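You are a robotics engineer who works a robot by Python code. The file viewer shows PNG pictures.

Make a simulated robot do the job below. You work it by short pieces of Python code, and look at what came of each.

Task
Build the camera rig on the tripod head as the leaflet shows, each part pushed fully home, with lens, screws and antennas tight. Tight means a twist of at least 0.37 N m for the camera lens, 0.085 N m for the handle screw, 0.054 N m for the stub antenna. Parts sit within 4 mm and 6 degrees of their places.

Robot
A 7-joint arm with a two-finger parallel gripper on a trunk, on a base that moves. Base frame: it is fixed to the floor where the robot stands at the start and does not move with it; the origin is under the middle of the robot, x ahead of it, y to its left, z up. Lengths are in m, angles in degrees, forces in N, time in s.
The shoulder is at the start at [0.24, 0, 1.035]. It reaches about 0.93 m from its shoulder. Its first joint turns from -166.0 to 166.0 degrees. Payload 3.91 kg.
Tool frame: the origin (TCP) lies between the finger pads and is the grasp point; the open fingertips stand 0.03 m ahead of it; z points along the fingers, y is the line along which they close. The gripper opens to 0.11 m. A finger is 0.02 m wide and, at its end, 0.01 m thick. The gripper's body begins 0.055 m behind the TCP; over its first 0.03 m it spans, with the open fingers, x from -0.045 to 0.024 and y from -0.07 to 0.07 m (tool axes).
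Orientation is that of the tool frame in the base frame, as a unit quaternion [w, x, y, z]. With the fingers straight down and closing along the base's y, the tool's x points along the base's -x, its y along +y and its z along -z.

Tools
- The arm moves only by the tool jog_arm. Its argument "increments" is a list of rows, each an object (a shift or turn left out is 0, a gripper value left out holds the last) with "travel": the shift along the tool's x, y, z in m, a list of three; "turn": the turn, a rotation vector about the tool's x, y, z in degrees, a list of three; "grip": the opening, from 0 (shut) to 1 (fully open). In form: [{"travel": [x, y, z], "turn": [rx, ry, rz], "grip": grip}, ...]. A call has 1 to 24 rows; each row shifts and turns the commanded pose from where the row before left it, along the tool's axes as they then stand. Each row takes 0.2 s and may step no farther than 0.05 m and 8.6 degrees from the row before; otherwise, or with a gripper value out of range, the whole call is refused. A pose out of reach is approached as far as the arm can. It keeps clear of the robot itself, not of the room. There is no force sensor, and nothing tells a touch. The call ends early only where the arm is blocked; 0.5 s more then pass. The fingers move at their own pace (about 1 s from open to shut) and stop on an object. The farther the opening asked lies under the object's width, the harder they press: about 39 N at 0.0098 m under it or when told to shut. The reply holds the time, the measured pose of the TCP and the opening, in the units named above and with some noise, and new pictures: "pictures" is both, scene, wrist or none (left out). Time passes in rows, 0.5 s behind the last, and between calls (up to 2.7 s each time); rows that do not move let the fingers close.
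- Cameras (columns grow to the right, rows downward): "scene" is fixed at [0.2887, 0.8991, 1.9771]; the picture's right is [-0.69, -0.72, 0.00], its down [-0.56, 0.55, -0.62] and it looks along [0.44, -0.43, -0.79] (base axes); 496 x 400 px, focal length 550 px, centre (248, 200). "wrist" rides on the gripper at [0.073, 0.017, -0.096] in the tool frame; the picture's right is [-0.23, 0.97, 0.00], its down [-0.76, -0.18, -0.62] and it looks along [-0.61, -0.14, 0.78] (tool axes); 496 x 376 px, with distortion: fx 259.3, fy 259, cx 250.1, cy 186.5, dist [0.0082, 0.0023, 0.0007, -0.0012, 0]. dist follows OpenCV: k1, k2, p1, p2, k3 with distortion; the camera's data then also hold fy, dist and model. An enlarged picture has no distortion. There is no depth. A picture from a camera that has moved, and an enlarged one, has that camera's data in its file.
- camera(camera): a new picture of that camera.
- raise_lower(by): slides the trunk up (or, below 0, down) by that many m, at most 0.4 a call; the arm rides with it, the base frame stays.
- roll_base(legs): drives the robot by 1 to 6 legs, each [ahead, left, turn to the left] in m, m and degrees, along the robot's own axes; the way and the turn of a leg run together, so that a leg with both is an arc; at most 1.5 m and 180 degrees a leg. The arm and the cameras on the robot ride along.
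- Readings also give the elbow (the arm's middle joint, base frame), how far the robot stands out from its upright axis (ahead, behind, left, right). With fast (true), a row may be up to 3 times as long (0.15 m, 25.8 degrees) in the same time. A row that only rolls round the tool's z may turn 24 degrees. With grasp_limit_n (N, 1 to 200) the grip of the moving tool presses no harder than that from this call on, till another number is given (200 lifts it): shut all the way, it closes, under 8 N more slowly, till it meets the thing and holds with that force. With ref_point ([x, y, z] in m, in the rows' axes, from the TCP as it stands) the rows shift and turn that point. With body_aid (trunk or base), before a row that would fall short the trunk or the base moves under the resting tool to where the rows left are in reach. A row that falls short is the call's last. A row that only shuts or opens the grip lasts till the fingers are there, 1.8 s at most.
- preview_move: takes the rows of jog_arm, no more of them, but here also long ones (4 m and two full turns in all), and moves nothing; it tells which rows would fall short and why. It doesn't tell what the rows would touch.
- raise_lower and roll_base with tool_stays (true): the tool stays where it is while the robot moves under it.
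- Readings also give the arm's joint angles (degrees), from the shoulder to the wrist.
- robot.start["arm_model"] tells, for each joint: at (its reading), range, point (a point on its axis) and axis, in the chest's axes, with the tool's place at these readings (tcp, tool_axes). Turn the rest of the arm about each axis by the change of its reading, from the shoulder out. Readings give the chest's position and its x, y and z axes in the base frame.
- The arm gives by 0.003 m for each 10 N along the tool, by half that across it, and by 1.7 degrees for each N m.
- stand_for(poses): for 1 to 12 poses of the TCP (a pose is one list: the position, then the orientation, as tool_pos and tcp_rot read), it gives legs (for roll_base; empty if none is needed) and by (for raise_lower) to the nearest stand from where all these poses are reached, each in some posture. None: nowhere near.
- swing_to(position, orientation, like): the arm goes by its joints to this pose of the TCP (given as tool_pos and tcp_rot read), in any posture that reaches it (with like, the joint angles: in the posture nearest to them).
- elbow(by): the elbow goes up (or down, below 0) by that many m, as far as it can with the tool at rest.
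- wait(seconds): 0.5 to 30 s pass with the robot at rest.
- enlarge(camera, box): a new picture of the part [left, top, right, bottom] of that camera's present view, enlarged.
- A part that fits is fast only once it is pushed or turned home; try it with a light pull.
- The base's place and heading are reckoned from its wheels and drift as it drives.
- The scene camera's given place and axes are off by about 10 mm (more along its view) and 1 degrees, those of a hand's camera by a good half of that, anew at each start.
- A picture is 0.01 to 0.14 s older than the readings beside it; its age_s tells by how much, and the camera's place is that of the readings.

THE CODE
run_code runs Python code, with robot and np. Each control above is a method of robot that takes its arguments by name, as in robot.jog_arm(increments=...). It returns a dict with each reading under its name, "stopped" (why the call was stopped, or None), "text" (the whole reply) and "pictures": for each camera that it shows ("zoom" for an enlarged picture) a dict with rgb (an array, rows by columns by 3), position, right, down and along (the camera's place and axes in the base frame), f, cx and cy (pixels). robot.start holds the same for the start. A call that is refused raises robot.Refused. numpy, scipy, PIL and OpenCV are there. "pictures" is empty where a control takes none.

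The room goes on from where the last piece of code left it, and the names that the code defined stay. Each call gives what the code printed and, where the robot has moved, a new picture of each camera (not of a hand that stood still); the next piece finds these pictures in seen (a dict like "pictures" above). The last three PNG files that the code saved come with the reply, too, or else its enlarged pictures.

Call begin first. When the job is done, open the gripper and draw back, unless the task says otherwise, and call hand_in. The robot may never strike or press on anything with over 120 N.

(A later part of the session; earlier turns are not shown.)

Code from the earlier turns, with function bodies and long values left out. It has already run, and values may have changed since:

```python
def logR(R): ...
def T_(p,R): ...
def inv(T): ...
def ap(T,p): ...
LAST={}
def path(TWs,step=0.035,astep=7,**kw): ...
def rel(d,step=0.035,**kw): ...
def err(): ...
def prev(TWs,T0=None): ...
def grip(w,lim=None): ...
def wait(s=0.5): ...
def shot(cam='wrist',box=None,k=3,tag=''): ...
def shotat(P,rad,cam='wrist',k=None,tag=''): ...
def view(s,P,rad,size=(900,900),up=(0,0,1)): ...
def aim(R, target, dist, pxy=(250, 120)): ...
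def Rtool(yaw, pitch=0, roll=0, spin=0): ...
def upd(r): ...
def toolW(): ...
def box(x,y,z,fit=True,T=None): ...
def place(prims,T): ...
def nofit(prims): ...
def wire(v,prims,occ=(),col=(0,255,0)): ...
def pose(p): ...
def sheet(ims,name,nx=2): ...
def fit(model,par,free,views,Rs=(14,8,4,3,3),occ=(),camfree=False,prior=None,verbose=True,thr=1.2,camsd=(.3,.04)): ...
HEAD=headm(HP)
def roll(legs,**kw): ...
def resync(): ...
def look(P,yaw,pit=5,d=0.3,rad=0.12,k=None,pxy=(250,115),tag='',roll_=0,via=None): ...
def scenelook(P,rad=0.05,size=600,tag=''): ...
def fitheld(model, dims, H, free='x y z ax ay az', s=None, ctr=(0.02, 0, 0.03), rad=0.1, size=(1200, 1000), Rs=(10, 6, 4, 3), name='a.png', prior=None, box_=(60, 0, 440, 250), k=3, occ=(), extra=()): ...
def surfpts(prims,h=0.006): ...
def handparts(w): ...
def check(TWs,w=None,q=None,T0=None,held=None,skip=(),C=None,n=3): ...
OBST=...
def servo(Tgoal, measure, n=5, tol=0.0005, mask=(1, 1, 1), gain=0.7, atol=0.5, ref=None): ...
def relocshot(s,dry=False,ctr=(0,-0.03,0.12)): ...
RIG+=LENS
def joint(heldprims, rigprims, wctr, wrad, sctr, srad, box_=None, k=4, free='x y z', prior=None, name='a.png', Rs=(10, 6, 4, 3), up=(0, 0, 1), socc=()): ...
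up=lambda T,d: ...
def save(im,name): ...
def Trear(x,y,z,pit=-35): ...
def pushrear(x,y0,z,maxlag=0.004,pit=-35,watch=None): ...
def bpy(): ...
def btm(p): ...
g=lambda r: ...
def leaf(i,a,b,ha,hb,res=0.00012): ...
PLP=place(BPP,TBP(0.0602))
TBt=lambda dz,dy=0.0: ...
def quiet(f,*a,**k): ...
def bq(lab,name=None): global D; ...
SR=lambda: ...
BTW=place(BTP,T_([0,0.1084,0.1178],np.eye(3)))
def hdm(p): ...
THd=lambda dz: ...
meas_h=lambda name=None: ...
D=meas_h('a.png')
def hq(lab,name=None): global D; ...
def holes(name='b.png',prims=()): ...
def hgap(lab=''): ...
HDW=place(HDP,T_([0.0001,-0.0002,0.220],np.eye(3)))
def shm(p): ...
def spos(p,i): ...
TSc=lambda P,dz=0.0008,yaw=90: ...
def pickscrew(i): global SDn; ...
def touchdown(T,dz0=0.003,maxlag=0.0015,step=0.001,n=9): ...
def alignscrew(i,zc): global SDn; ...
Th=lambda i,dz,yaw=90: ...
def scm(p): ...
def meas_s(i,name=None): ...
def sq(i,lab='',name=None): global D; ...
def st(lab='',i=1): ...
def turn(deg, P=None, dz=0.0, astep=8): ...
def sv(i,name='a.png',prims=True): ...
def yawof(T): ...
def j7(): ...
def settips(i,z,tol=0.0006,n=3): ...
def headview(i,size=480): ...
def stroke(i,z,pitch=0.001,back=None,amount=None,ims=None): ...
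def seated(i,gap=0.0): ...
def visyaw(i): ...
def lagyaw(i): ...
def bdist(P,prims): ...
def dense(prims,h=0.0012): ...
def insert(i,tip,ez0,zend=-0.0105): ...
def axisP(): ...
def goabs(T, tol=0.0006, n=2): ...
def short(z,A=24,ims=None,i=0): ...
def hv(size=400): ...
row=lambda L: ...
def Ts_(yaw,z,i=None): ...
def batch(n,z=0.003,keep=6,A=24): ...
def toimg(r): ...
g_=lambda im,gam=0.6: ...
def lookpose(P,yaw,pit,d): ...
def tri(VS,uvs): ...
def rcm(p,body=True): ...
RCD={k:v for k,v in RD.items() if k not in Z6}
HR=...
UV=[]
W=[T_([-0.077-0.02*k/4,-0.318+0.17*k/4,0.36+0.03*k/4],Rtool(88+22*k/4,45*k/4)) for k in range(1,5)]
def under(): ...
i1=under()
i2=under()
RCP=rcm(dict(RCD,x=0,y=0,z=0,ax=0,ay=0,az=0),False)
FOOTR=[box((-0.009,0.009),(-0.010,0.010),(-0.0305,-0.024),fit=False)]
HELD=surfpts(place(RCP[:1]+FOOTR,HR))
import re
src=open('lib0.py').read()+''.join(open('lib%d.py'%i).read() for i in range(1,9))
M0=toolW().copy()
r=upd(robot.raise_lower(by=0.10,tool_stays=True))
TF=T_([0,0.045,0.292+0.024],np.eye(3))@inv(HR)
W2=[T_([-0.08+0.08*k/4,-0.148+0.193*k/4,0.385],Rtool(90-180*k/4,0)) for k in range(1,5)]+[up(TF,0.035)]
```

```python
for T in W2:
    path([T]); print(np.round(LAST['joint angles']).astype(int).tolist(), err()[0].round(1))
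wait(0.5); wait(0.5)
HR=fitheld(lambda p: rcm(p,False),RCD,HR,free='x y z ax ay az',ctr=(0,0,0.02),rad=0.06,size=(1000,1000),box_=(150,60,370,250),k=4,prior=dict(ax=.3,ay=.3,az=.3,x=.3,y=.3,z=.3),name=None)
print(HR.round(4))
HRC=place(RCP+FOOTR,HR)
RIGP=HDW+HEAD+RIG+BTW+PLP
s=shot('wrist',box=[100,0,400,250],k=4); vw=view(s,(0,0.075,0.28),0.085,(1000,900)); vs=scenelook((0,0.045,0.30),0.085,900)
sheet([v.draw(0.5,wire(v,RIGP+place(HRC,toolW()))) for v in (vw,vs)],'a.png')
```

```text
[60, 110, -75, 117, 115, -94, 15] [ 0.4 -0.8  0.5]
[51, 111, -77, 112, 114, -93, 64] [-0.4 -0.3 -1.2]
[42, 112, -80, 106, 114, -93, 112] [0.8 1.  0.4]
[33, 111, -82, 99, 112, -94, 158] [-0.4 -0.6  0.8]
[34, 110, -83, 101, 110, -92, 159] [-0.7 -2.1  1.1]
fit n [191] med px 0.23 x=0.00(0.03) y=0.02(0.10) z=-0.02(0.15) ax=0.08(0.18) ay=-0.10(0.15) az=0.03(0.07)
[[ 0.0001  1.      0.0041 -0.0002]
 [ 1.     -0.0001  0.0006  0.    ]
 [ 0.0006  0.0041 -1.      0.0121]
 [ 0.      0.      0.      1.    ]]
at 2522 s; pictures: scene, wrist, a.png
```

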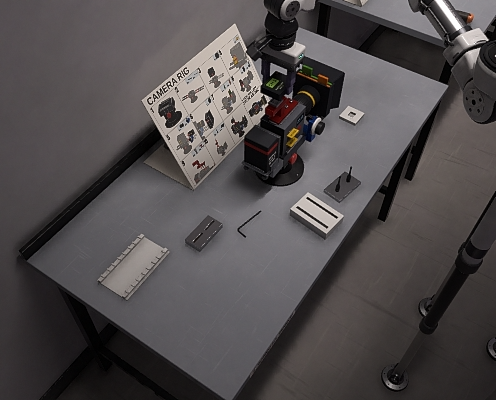

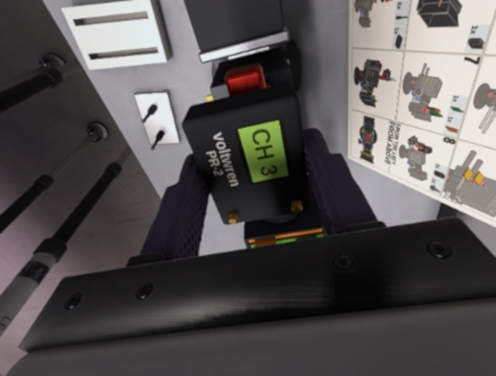

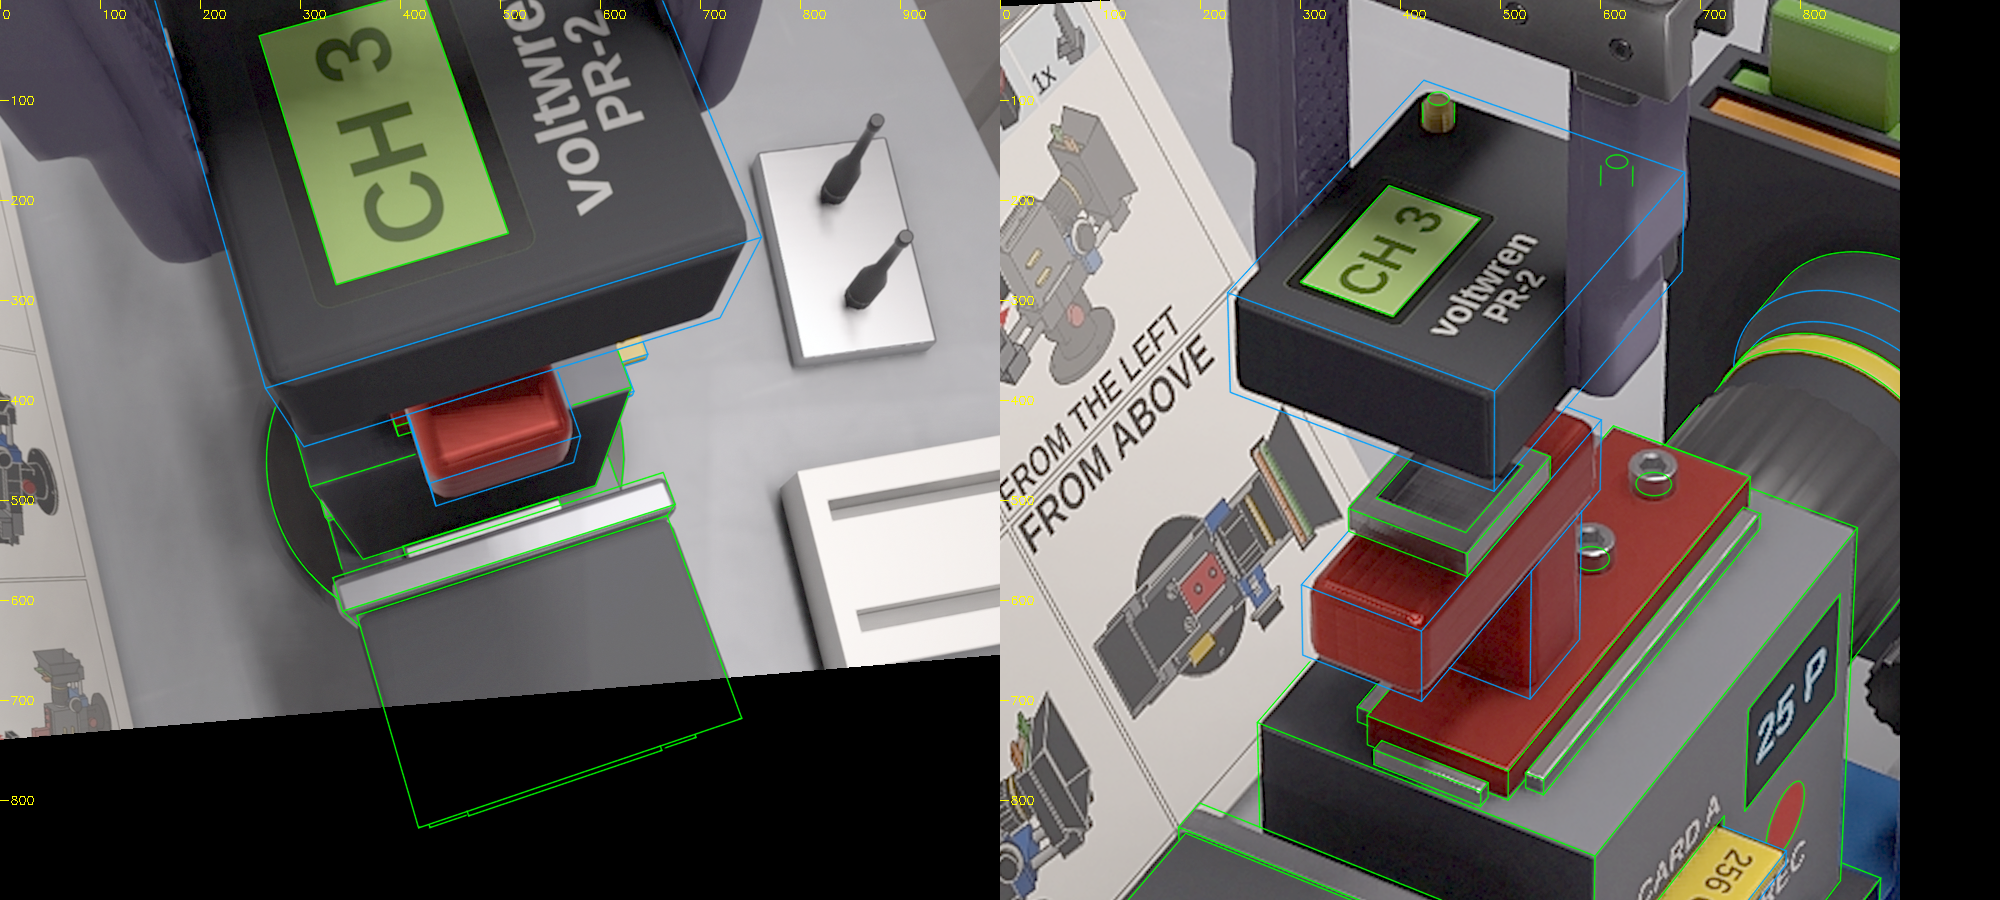

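```python
TF=T_([0.0001,0.0449,0.2917+0.024],np.eye(3))@inv(HR)
def meas_r(name='a.png'): return quiet(joint,HRC,HDW+RIG+BTW+PLP,(0,0.08,0.24),0.065,(0,0.045,0.295),0.07,box_=(150,0,350,130),k=4,free='x y z az',name=name,Rs=(12,8,5,3))
def rq(lab='',name='a.png'):
    global D
    D=meas_r(name); P=inv(D)@toolW()@HR; f=ap(P,[0,0,-0.024])-[0.0001,0.0449,0.2917]; e,a=err()
    print(lab,'body bottom vs shoe top',(f*1e3).round(2),'rot',logR(P[:3,:3]).round(2),'D',(D[:3,3]*1e3).round(1),'| tool z %.2f'%(toolW()[2,3]*1e3),'err',e.round(1),'w',LAST['gripper_width']); return f
path([up(TF,0.02),up(TF,0.011)],0.006); wait(0.5); resync(); wait(0.5)
D=servo(up(TF,0.0105),meas_r,n=5,tol=0.0004,mask=(1,1,0.4),atol=0.4,ref=ap(HR,[0,0,-0.03]))
f=rq('hover')
```

```text
servo 0 err mm [-0.96 -0.2  -0.46] [ 0.11 -0.11  0.  ]
  servo 1 err mm [-0.96 -0.3  -0.11] [ 0.12 -0.08 -0.04]
  servo 2 err mm [-0.2   0.34  0.35] [ 0.08 -0.11 -0.07]
  servo 3 err mm [-0.25  0.35 -0.24] [ 0.09 -0.09 -0.04]
  servo 4 err mm [ 0.12 -0.55 -0.33] [ 0.11 -0.06 -0.06]
  servo 5 err mm [ 0.13 -0.49 -0.3 ] [ 0.1  -0.08 -0.03]
hover body bottom vs shoe top [-0.13  0.5  10.81] rot [-0.1   0.08  0.04] D [ 0.5 -0.3  0.1] | tool z 338.68 err [ 0.9 -0.4  0.6] w 0.0554
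at 2529 s; pictures: scene, wrist, a.png
```

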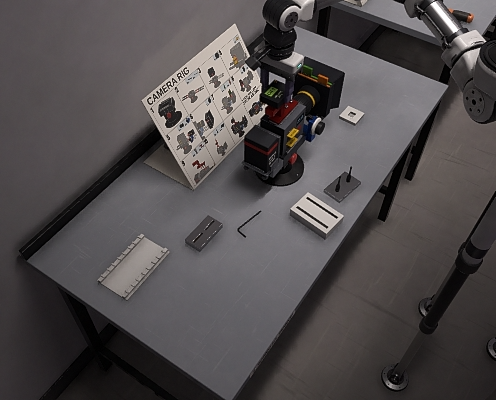

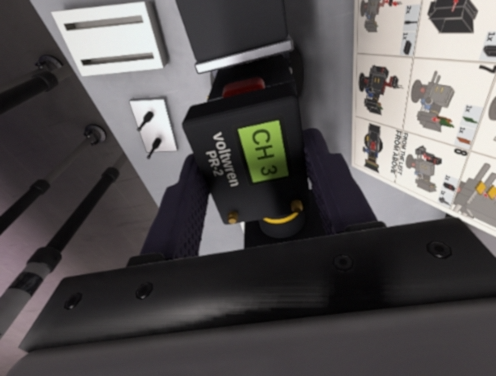

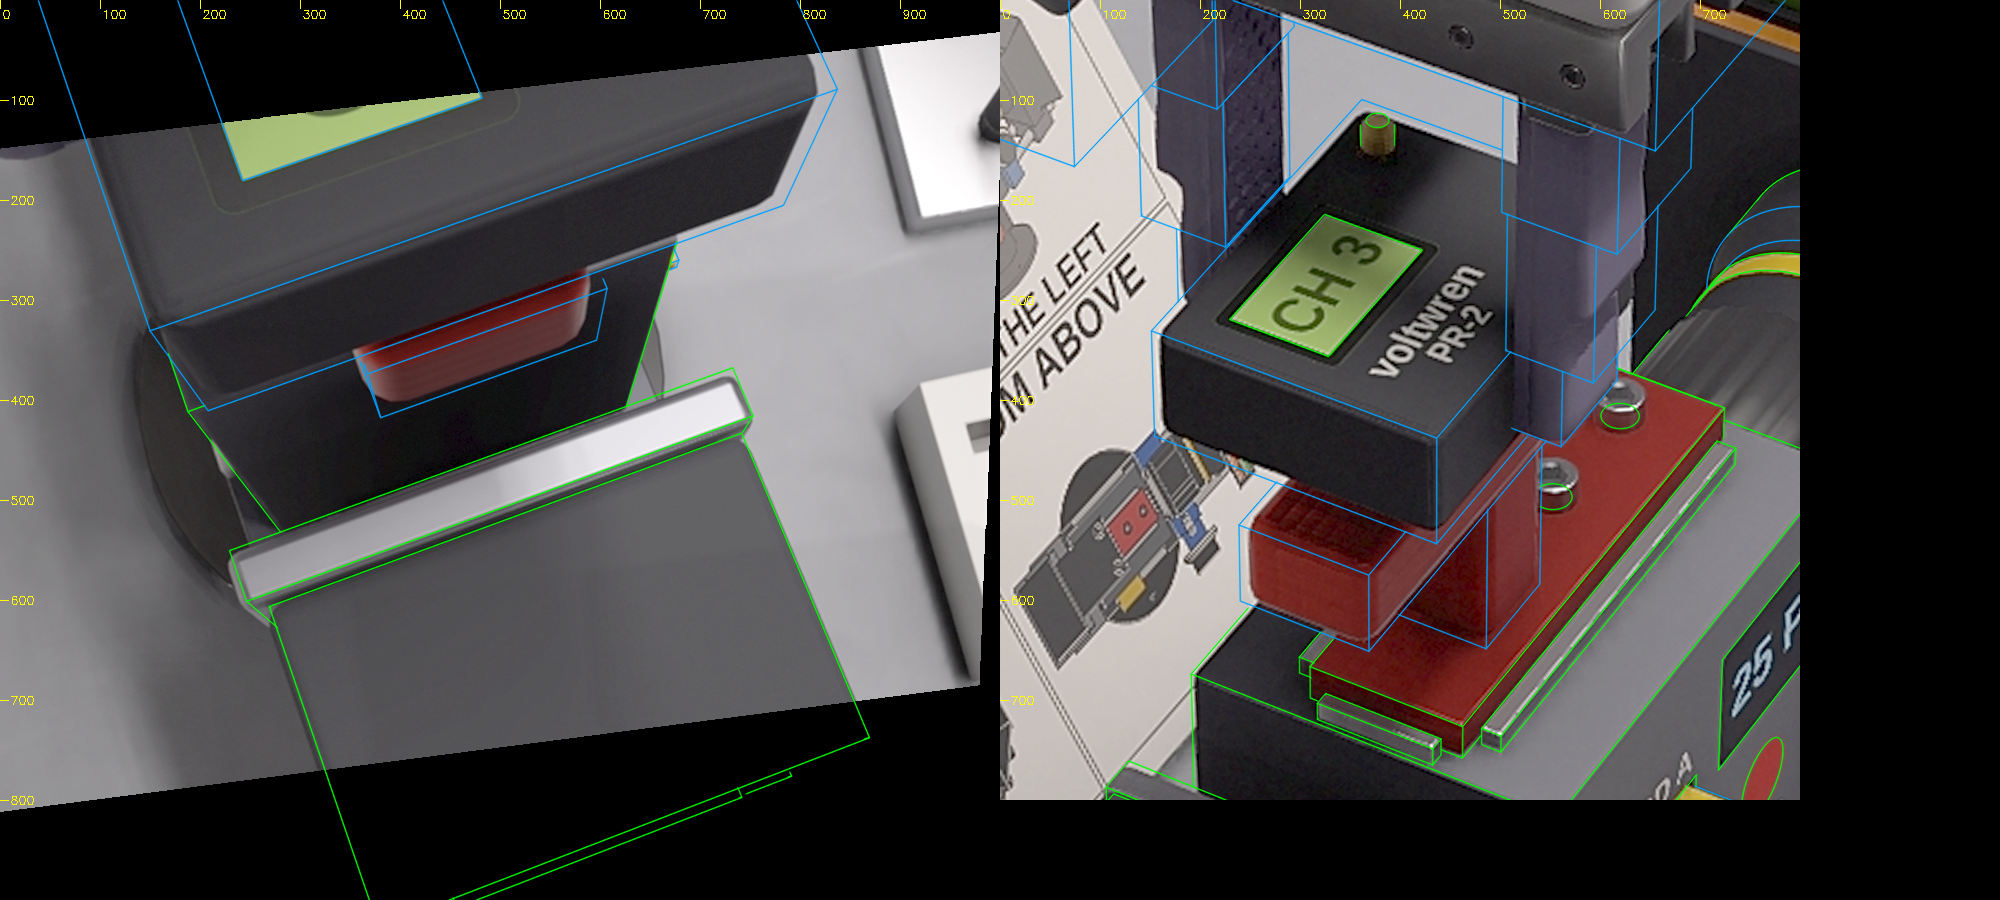

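```python
ez0=err()[0][2]
for k in range(12):
    lat=f[2]>0.0055
    rel([-0.5*f[0]*(abs(f[0])>0.0003)*lat,-0.5*f[1]*(abs(f[1])>0.0003)*lat,-0.0015],0.003); wait(0.5); f=rq(str(k))
    if err()[0][2]-ez0>2.0: print('resistance'); break
```

```text
0 body bottom vs shoe top [-0.35 -0.89  9.28] rot [-0.08  0.08  0.07] D [-0.3  0.1  0. ] | tool z 337.06 err [-0.1 -1.2  0.5] w 0.0554
1 body bottom vs shoe top [ 0.59 -0.17  7.98] rot [-0.13  0.07  0.04] D [0.3 0.4 0.4] | tool z 336.13 err [ 1.3 -0.5  1.1] w 0.0554
2 body bottom vs shoe top [ 0.62 -0.23  5.42] rot [-0.1   0.06  0.03] D [ 0.5  0.2 -0.4] | tool z 332.78 err [ 1.8 -0.8 -0.8] w 0.0554
3 body bottom vs shoe top [-0.34 -0.04  3.99] rot [-0.04  0.02  0.01] D [-0.1  0.7  0.1] | tool z 331.87 err [ 0.1 -0.1 -0.2] w 0.0554
4 body bottom vs shoe top [-0.4   0.61  2.78] rot [-0.12 -0.05  0.01] D [0.5 0.5 0.1] | tool z 330.64 err [0.7 0.3 0.1] w 0.0554
5 body bottom vs shoe top [-0.4   0.62  2.57] rot [-0.19 -0.07 -0.06] D [0.5 0.4 0.1] | tool z 330.37 err [0.6 0.3 1.3] w 0.0554
6 body bottom vs shoe top [0.17 0.03 3.04] rot [-0.01 -0.09 -0.09] D [0.6 0.2 0.4] | tool z 331.23 err [ 1.2 -0.6  3.7] w 0.0554
resistance
at 2536 s; pictures: scene, wrist, a.png
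```

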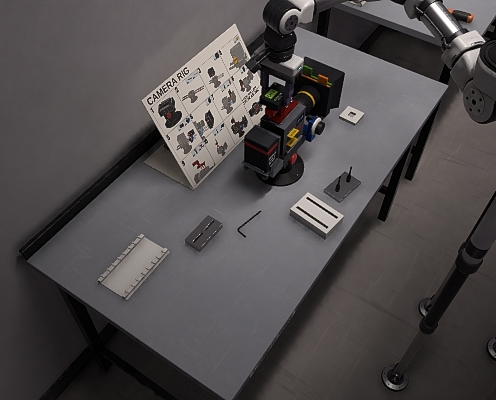

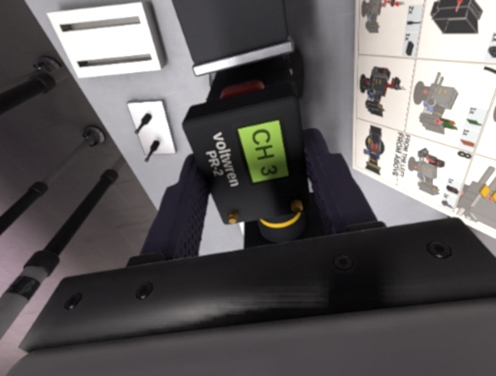

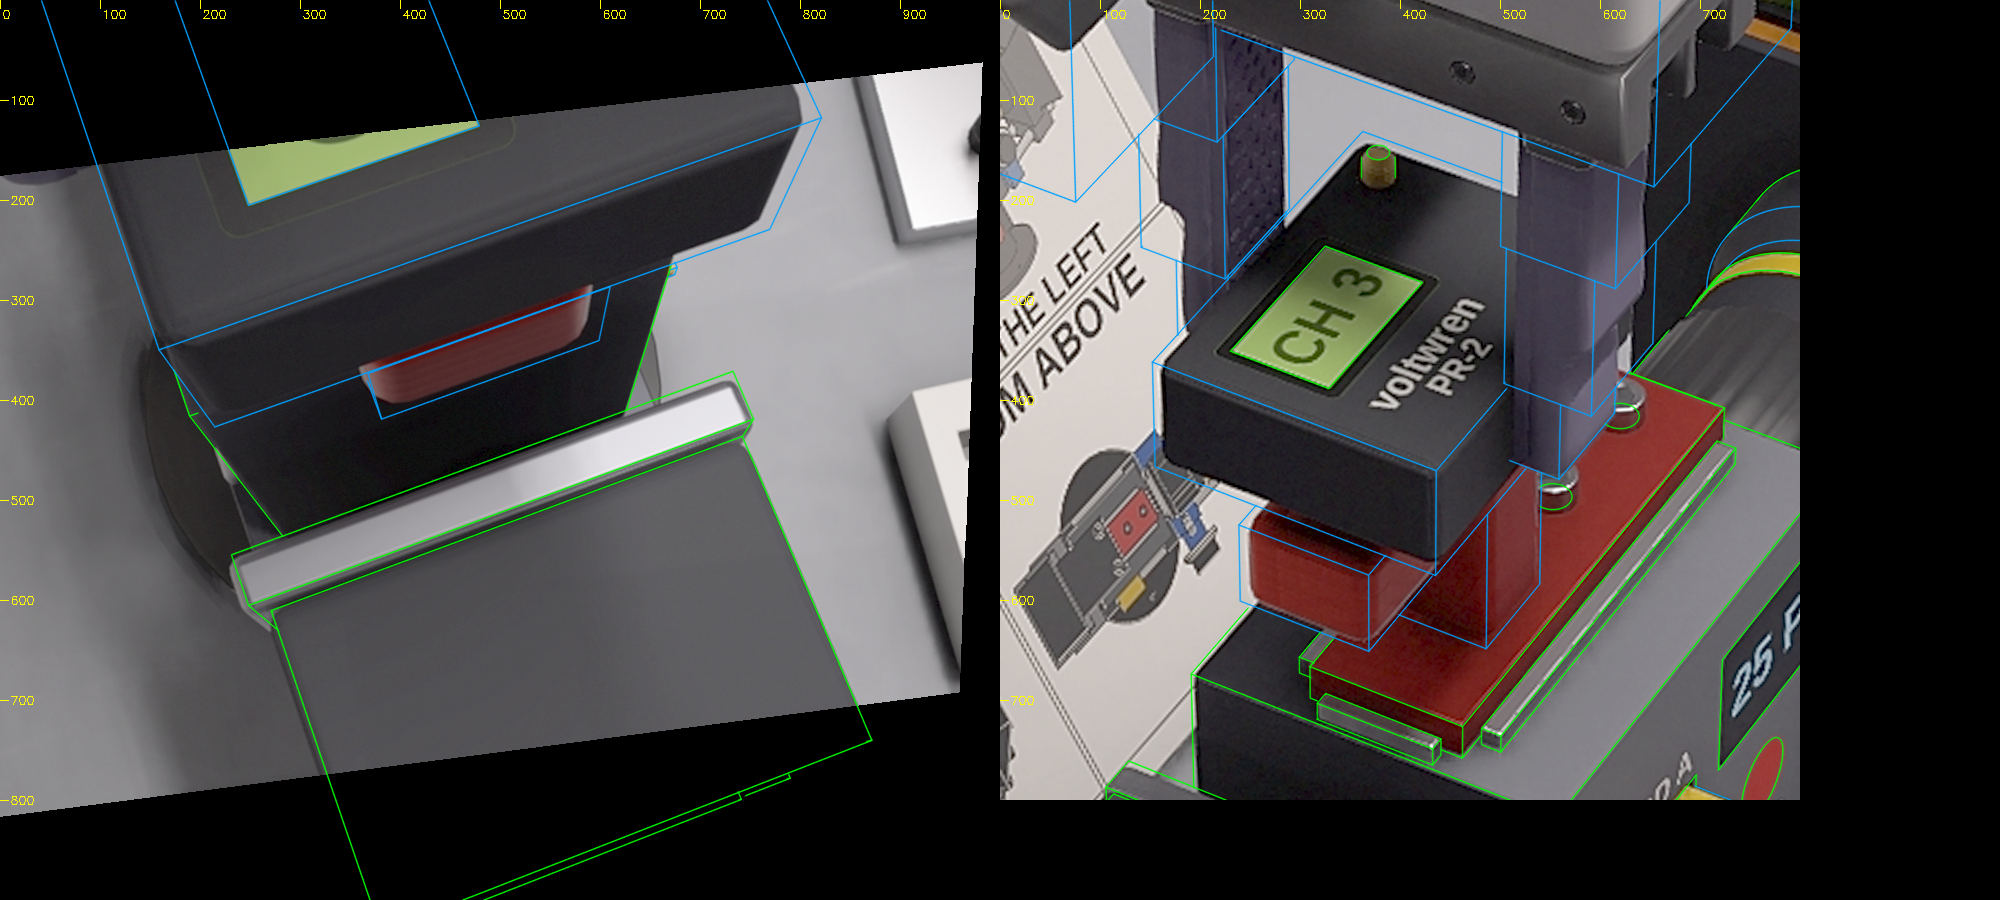

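```python
for k in range(4):
    rel([0,0,-0.0012],0.003); wait(0.5); f=rq('press%d'%k)
HR2=fitheld(lambda p: rcm(p,False),RCD,HR,free='x y z ax ay az',ctr=(0,0,0.02),rad=0.06,size=(1000,1000),box_=(150,60,370,250),k=4,prior=dict(ax=1,ay=1,az=1,x=1,y=1,z=1),name=None)
print(HR2.round(4))
```

```text
press0 body bottom vs shoe top [0.13 0.07 3.05] rot [-0.05 -0.07 -0.05] D [ 0.1 -0.1 -0.4] | tool z 330.44 err [ 0.8 -0.8  4.1] w 0.0554
press1 body bottom vs shoe top [0.12 0.07 3.06] rot [-0.04 -0.07 -0.02] D [ 0.2  0.1 -0.3] | tool z 330.55 err [ 0.9 -0.7  5.4] w 0.0554
press2 body bottom vs shoe top [0.11 0.05 3.04] rot [-0.04 -0.08 -0.06] D [ 0.2  0.1 -0.2] | tool z 330.56 err [ 0.8 -0.7  6.6] w 0.0554
press3 body bottom vs shoe top [0.16 0.03 2.97] rot [-0.03 -0.06 -0.04] D [ 0.1  0.1 -0.3] | tool z 330.46 err [ 0.8 -0.7  7.7] w 0.0554
fit n [204] med px 0.23 x=0.01(0.03) y=-0.01(0.14) z=-0.00(0.21) ax=-0.06(0.25) ay=-0.15(0.18) az=0.03(0.08)
[[ 0.0006  1.      0.0051 -0.0002]
 [ 1.     -0.0006 -0.002   0.    ]
 [-0.002   0.0051 -1.      0.0121]
 [ 0.      0.      0.      1.    ]]
at 2539 s; pictures: scene, wrist, a.png
```

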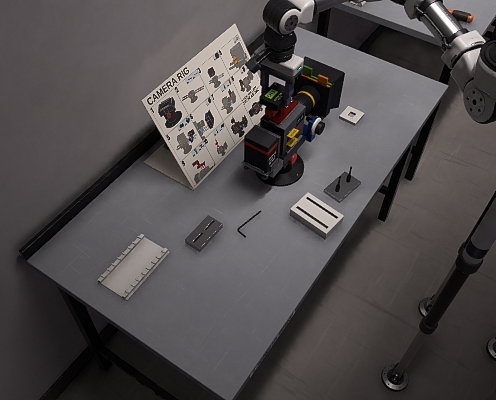

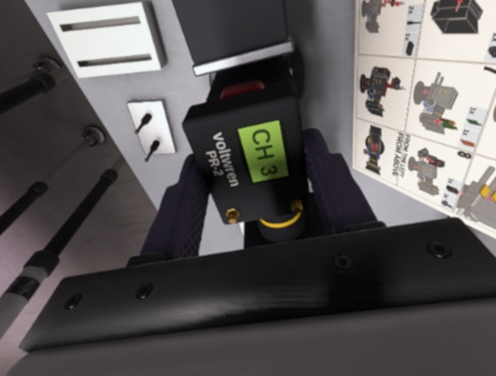

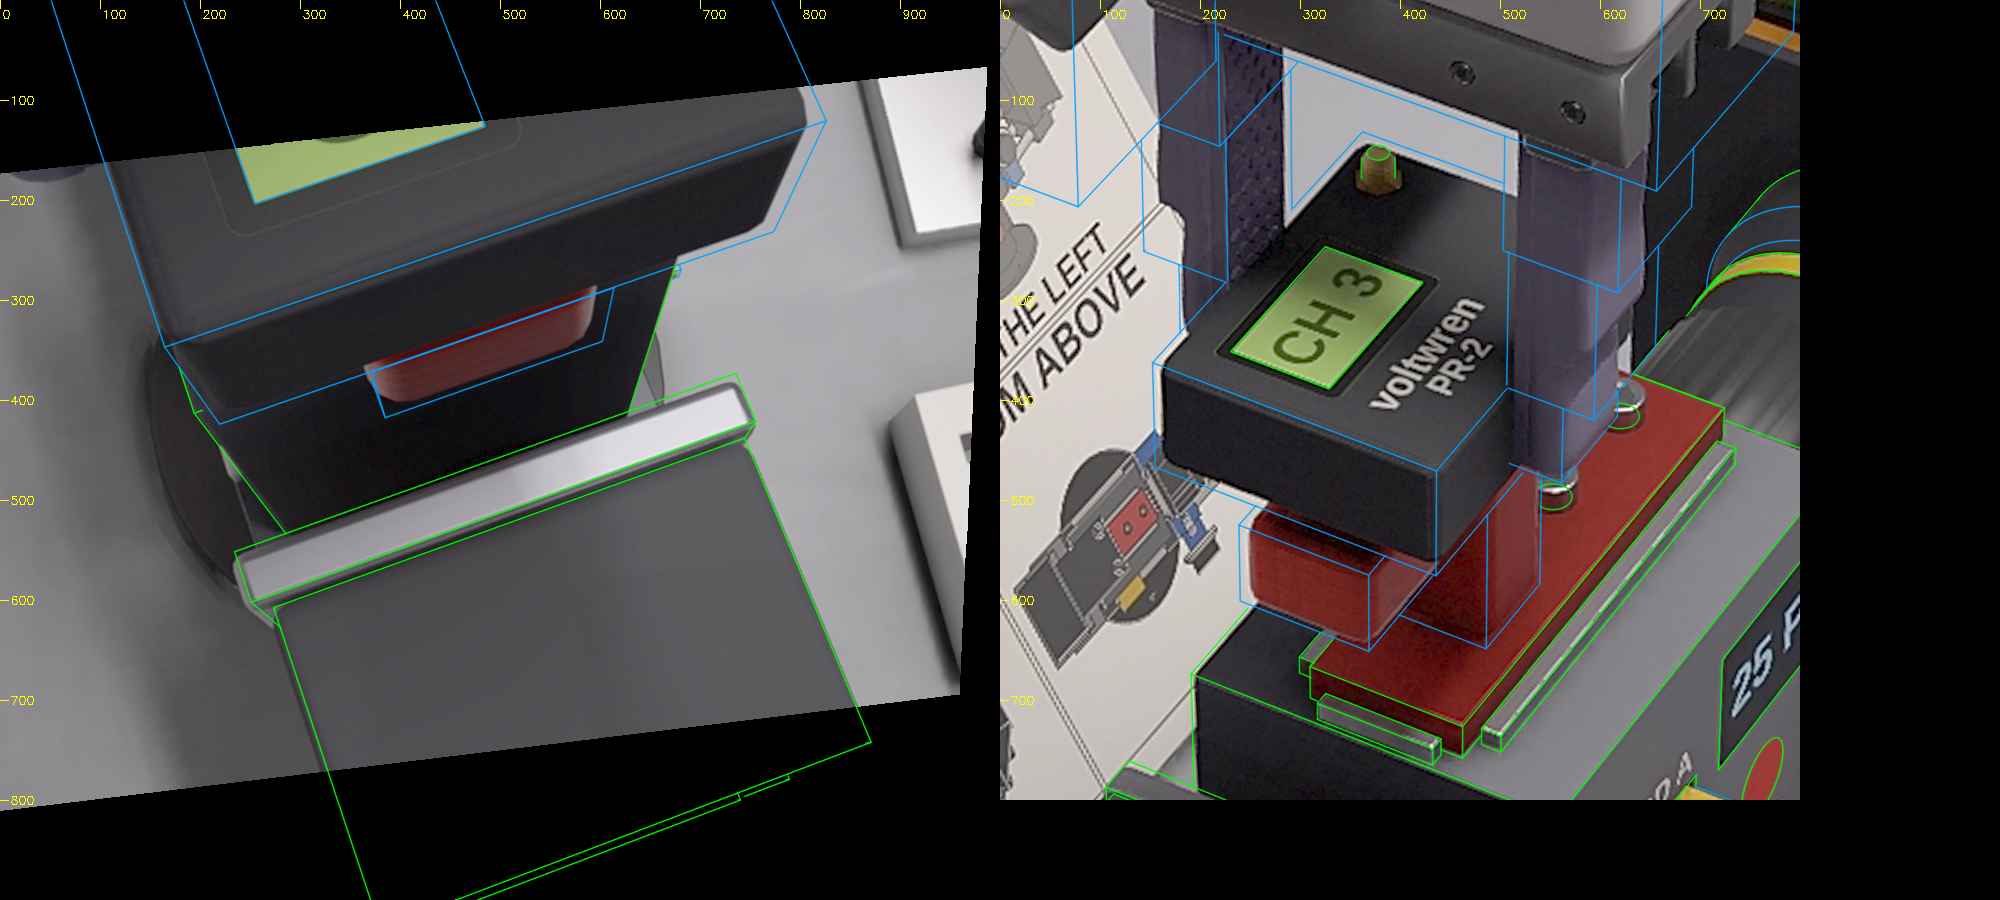

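```python
rel([0,0,0.0072],0.003); wait(0.5); f=rq('neutral')
for k in range(3):
    rel([0,0,0.001],0.003); wait(0.5); f=rq('pull%d'%k)
    if f[2]>0.004: break
e=err()[0][2]; rel([0,0,(e-3)/1e3],0.003); wait(0.5); f=rq('repress')
rel([0,0,0.0025],0.003); wait(0.5); f=rq('rest')
```

```text
neutral body bottom vs shoe top [ 0.3  -0.07  2.9 ] rot [-0.    0.06 -0.03] D [ 0.   0.3 -0.2] | tool z 330.45 err [ 0.9 -0.6  0.5] w 0.0554
pull0 body bottom vs shoe top [ 0.28 -0.08  2.93] rot [ 0.02  0.05 -0.03] D [-0.   0.3 -0.2] | tool z 330.53 err [ 0.9 -0.7 -0.4] w 0.0554
pull1 body bottom vs shoe top [ 0.28 -0.08  2.92] rot [ 0.01  0.05 -0.02] D [ 0.1  0.3 -0.2] | tool z 330.51 err [ 1.  -0.6 -1.4] w 0.0554
pull2 body bottom vs shoe top [ 0.29 -0.05  2.95] rot [-0.01  0.07 -0.04] D [-0.1  0.3  0.2] | tool z 330.95 err [ 0.8 -0.6 -2. ] w 0.0554
repress body bottom vs shoe top [ 0.18 -0.    3.02] rot [-0.   -0.02  0.02] D [0.  0.3 0. ] | tool z 330.80 err [ 0.8 -0.5  2.9] w 0.0554
rest body bottom vs shoe top [ 0.18 -0.01  3.02] rot [-0.01 -0.01  0.04] D [-0.   0.4 -0.1] | tool z 330.68 err [ 0.8 -0.5  0.2] w 0.0554
at 2545 s; pictures: scene, wrist, a.png
```

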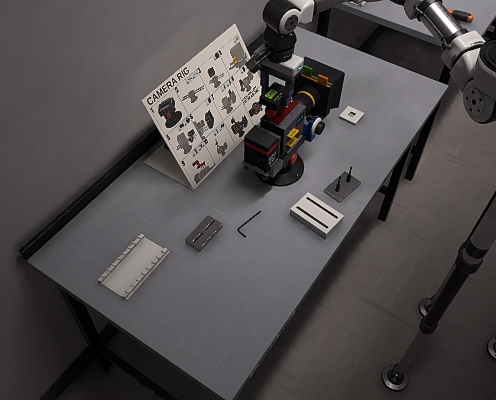

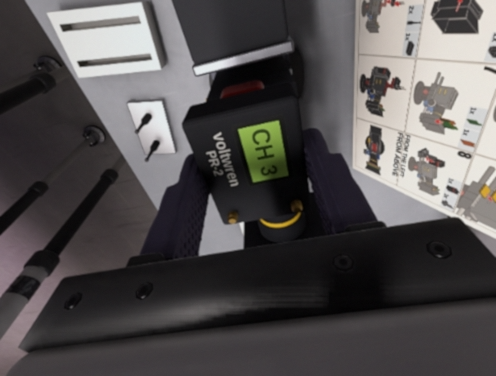

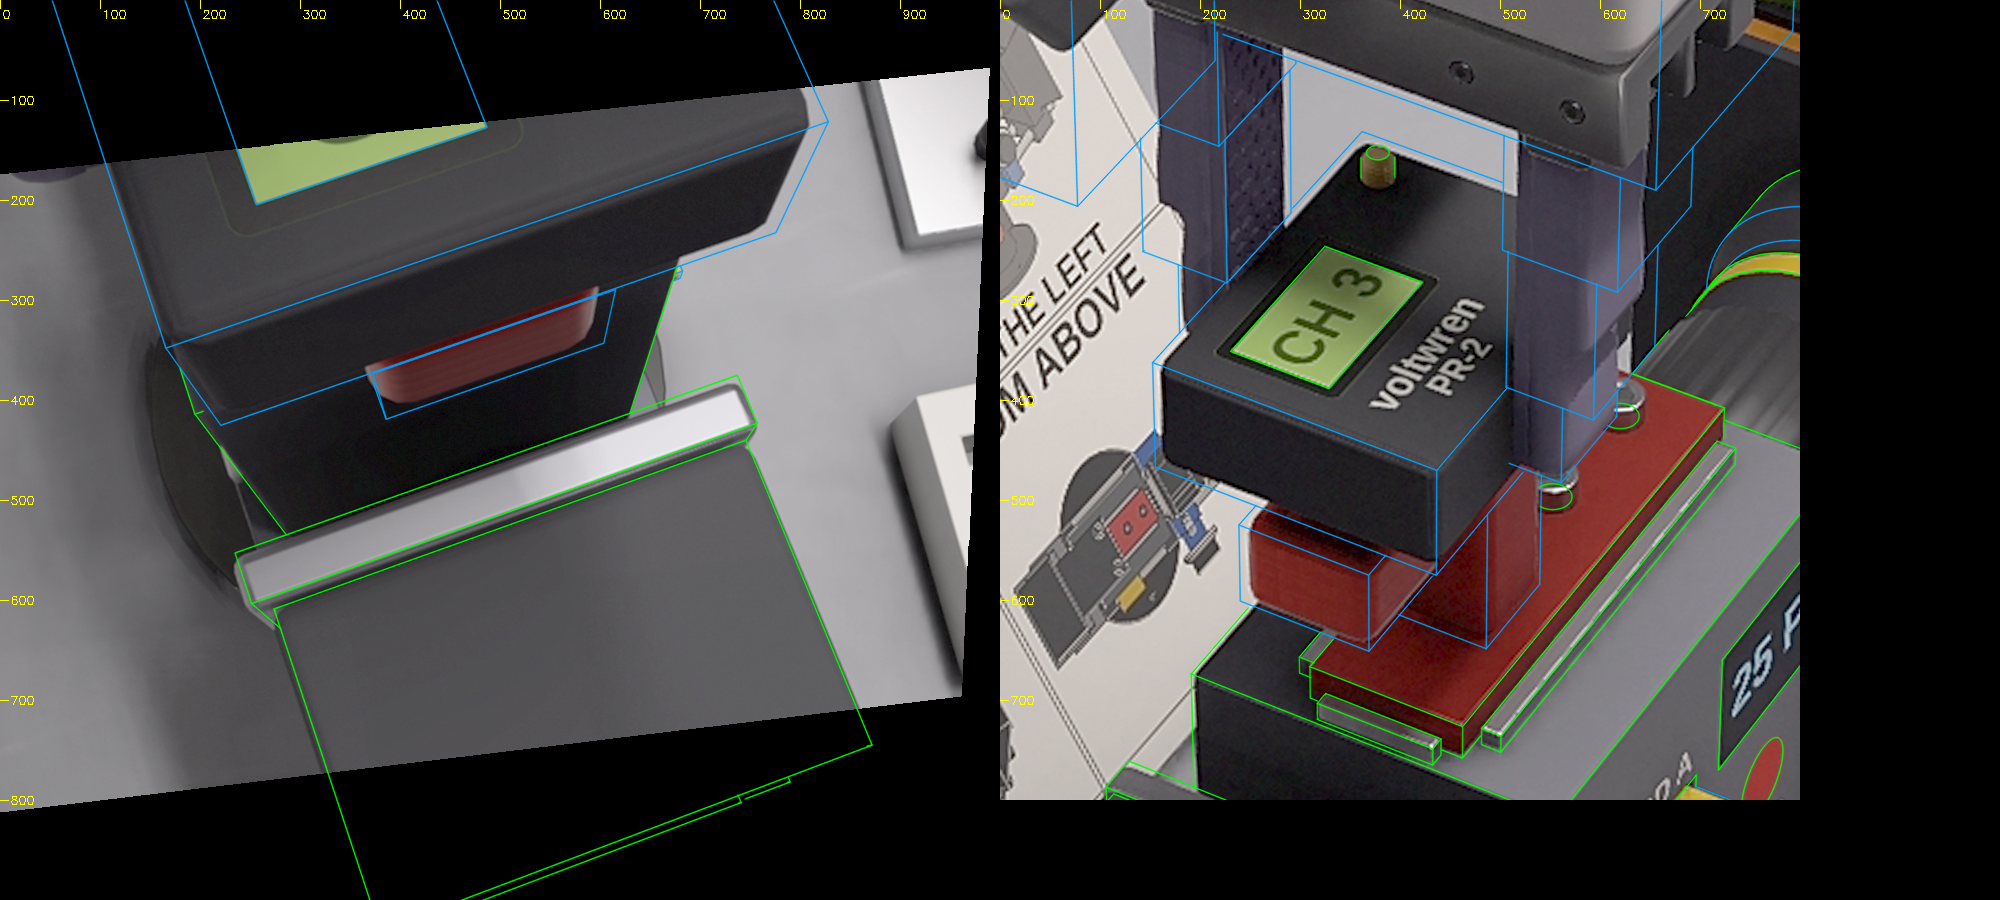

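```python
PRC=T_([0.0002,0.0449,0.3187],np.eye(3)); RCW=place(RCP,PRC)
grip(0.075); wait(0.5); rel([0,0,0.03],0.01); rel([0,0,0.03],0.02); wait(0.5); resync()
OBST['rstand']=OBST['receiver'][1:]; OBST['receiver']=RCW[:1]
def rcq(lab='',name=None):
    vs=scenelook((0,0.045,0.305),0.06,800); hand=nofit(place([q for n in handparts(LAST['gripper_width']).values() for q in n],toolW()))
    m=lambda p: place(place(RCP,PRC@pose(p))+HDW+RIG+hand+rcq.extra,T_([p['sx'],p['sy'],p['sz']],np.eye(3)))
    p=fit(m,dict(x=0,y=0,z=0,ax=0,ay=0,az=0,sx=0,sy=0,sz=0),'x y z ax ay az sx sy sz',[vs],Rs=(10,6,4,3),prior=dict(x=.7,y=.7,z=.3,ax=1,ay=1,az=1,sx=.3,sy=.3,sz=.3),verbose=False)
    print(lab,'receiver',np.round([p['x']*1e3,p['y']*1e3,p['z']*1e3],2),np.round([p['ax'],p['ay'],p['az']],2)); rcq.v=vs
    if name: save(vs.draw(0.5,wire(vs,m(p))),name)
rcq.extra=[]; rcq('free','b.png')
PA0=np.array([-0.1935,-0.035,0.035])
cands=[lookpose(PA0,0,10,0.25),lookpose(PA0,45,20,0.23),lookpose(PA0,90,25,0.23),lookpose(PA0,135,15,0.24)]
W=[T_([-0.06,0.03,0.39],Rtool(-45,0)),T_([-0.15,0.0,0.36],Rtool(0,0))]
ok=prev(W+cands); print(ok); c=check(W+cands,0.075); print(c)
```

```text
free receiver [ 0.16 -0.09  0.  ] [0.2  0.16 0.04]
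would fall short: row 3, 4, 5, 6 (row 3: joint 4 at its end (1 is at the shoulder); short by 0.099 m and 5.0 degrees; another posture of the arm reaches the last pose; with body_aid the robot looks for a place from which the rows are in reach)
  -> [-0.06  0.03  0.39] [37, 103, -71, 111, 109, -103, 123] margin 12 | fingers-receiver 41; fingers-handle 68; arm-receiver 161
  -> [-0.15  0.    0.36] [43, 94, -65, 130, 110, -106, 91] margin 9 | fingers-receiver 38; fingers-handle 68; arm-receiver 161
  -> [-0.232 -0.029  0.16 ] [54, 82, -103, 156, 65, -94, 102] margin -9 | fingers-ants 62; arm-matte 133; arm-receiver 146
  -> [-0.229 -0.065  0.137] [74, 94, -117, 159, 51, -63, 46] margin -12 | fingers-ants 41; arm-matte 144; arm-ants 158
  -> [-0.197 -0.09   0.132] [73, 111, -120, 145, 93, -33, -31] margin -10 | fingers-ants 40; fingers-ff 55; body-ff 62
  -> [-0.166 -0.069  0.148] [58, 111, -113, 135, 106, -53, -71] margin 4 | cam-matte 12; fingers-ff 33; body-ff 35
0.011644254969815486
at 2550 s; pictures: scene, wrist, b.png
```

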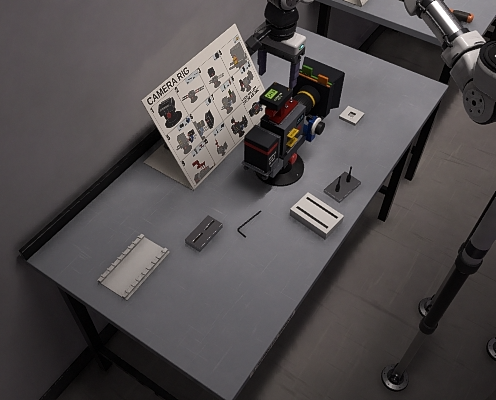

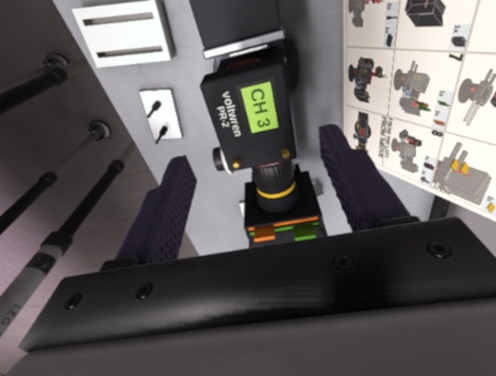

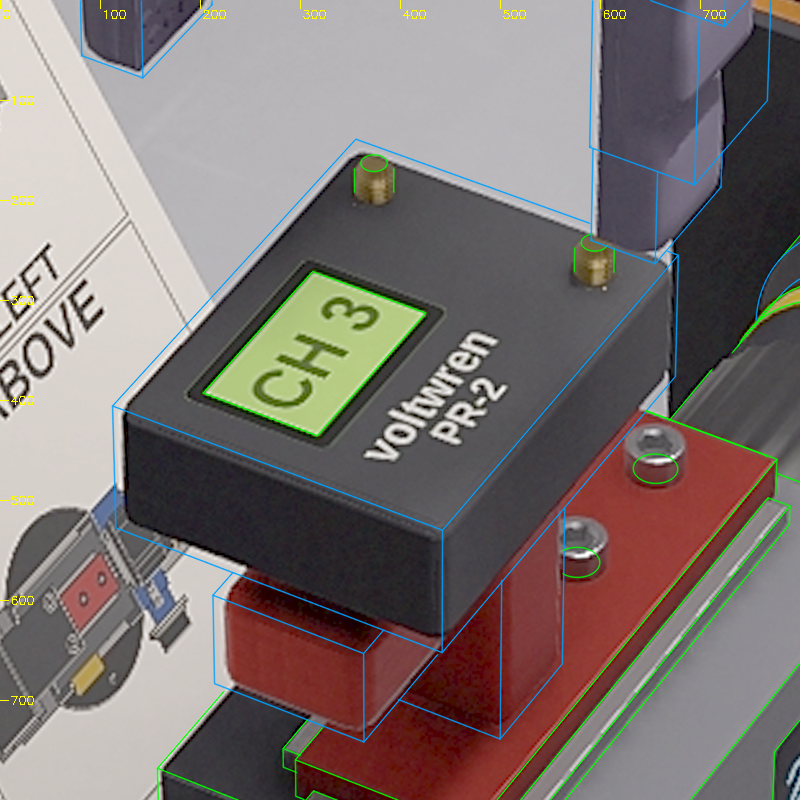

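```python
path([T_([0,0.045,0.41],Rtool(-90,0)),T_([-0.03,0.02,0.41],Rtool(-45,0)),T_([-0.05,0.0,0.41],Rtool(0,0))]); wait(0.5)
roll([[-0.08,0,0]]); wait(0.5); resync(); print(toolW()[:3,3], LAST['joint angles'])
Tl=aim(Rtool(20,0),np.array([0,0,0.17]),0.36,(250,115)); print(Tl[:3,3])
Tl=aim(Rtool(10,12),np.array([0,0,0.17]),0.36,(250,115)); print(Tl[:3,3],prev([Tl])); c=check([Tl],0.075)
```

```text
base [-0.7787 -0.1196] -0.2
[-0.1293  0.0012  0.4106] [40.7, 104.4, -69.7, 109.7, 111.0, -103.3, 74.0]
[-0.0593 -0.0057  0.4011]
[-0.1055 -0.0035  0.384 ] every row is in reach
  -> [-0.105 -0.003  0.384] [44, 101, -71, 116, 98, -97, 64] margin 14 | fingers-receiver 78; arm-receiver 179; arm-handle 212
at 2557 s; pictures: scene, wrist
```

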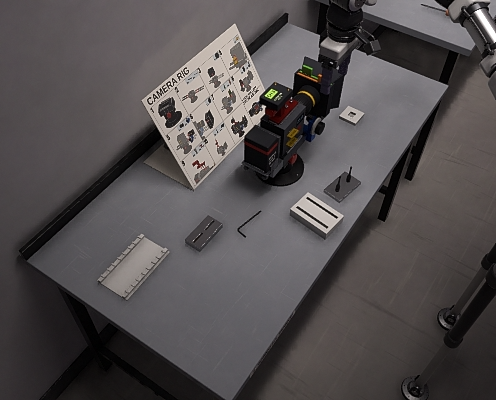

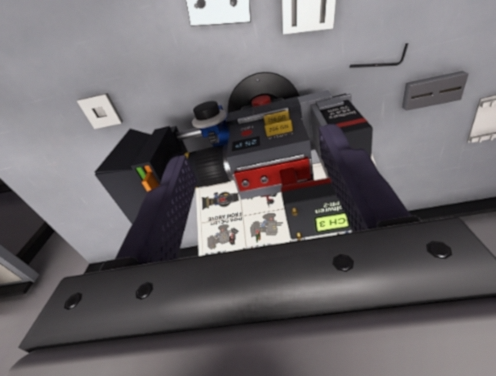

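```python
grip(0.1); s=look((0,0,0.17),10,12,0.36,0.17,k=3.5); relocshot(s)
cands=[lookpose(PA0,0,10,0.25),lookpose(PA0,45,20,0.23),lookpose(PA0,85,25,0.23),lookpose(PA0,-60,20,0.23)]
W=[T_([-0.2,-0.02,0.33],Rtool(0,5))]
ok=prev(W+cands); print(ok); c=check(W+cands,0.075); print(c)
```

```text
look pos [-0.1059 -0.004   0.3867] err mm [-0.5 -0.5  2.7] deg [-0.15  0.14  0.14] w 0.1002 J [44, 101, -70, 116, 98, -97, 64]
leaflet 221 [-1.18  0.26  0.22 -0.07 -0.02  0.13]
fit n [1213] med px 0.81 x=-0.82(0.03) y=0.61(0.03) az=-0.02(0.03)
every row is in reach
  -> [-0.2  -0.02  0.33] [49, 98, -73, 132, 103, -97, 84] margin 15 | fingers-receiver 88; arm-receiver 178; arm-handle 211
  -> [-0.232 -0.029  0.16 ] [53, 88, -101, 143, 70, -85, 92] margin 4 | fingers-ants 62; arm-receiver 172; arm-ff 177
  -> [-0.229 -0.065  0.137] [69, 93, -111, 146, 62, -60, 38] margin 0 | fingers-ants 41; arm-ants 158; arm-ff 162
  -> [-0.202 -0.089  0.132] [72, 98, -112, 134, 94, -46, -30] margin 2 | fingers-ants 41; fingers-ff 60; arm-matte 107
  -> [-0.213  0.007  0.137] [36, 65, -95, 132, 58, -120, 150] margin -5 | fingers-ants 31; fingers-ff 60; arm-matte 113
0.03080387670980833
at 2559 s; pictures: scene, wrist, loc.png
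```

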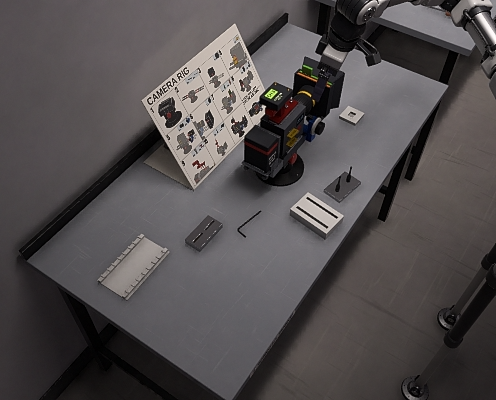

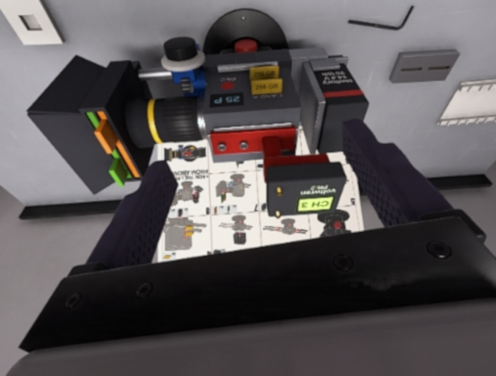

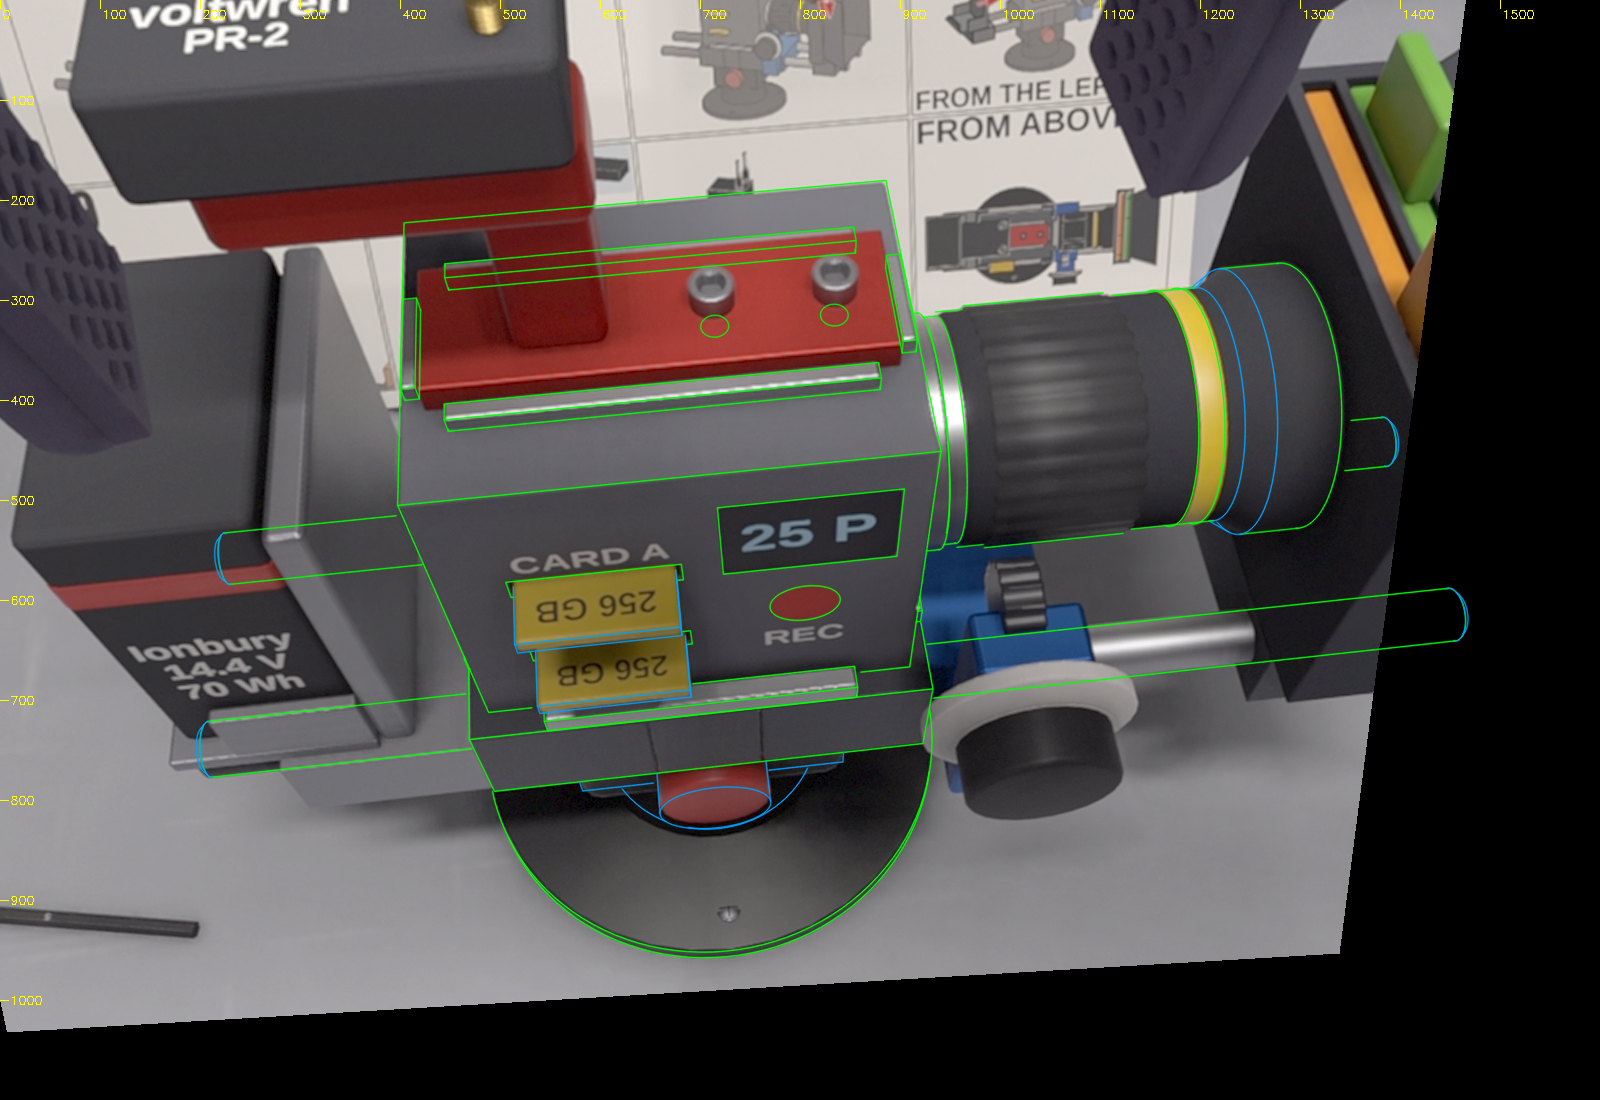

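```python
grip(0.07); cands=[lookpose(PA0,0,5,0.25),lookpose(PA0,60,12,0.23),lookpose(PA0,95,32,0.22)]
ok=prev(W+cands); print(ok); c=check(W+cands,0.07); print(c)
if ok.startswith('every') and c>0.02:
    path(W); AV=[]
    for T in cands:
        path([T]); wait(0.5); wait(0.5); s=shotat(PA0,0.075,k=5); AV.append(view(s,PA0,0.06,(950,850))); print(LAST['joint angles'])
    AV.append(scenelook(PA0,0.06,850))
    sheet([v.draw(0.5) for v in AV],'a.png')
```

```text
every row is in reach
  -> [-0.2  -0.02  0.33] [49, 98, -73, 132, 103, -97, 84] margin 15 | fingers-receiver 87; arm-receiver 178; arm-handle 211
  -> [-0.221 -0.029  0.163] [52, 88, -99, 139, 77, -86, 87] margin 8 | fingers-ants 62; arm-receiver 159; arm-ff 163
  -> [-0.213 -0.06   0.142] [64, 91, -105, 139, 75, -68, 17] margin 7 | fingers-ants 43; arm-ff 138; arm-matte 143
  -> [-0.191 -0.093  0.119] [76, 83, -107, 127, 98, -58, -52] margin 8 | fingers-ants 37; body-ff 50; fingers-ff 51
0.03655974252023769
[52.1, 88.3, -98.6, 139.2, 77.2, -85.4, 87.4]
[64.4, 89.9, -104.5, 139.7, 75.2, -69.0, 16.8]
[76.8, 81.2, -107.0, 126.4, 97.4, -59.8, -51.6]
at 2570 s; pictures: scene, wrist, a.png
```

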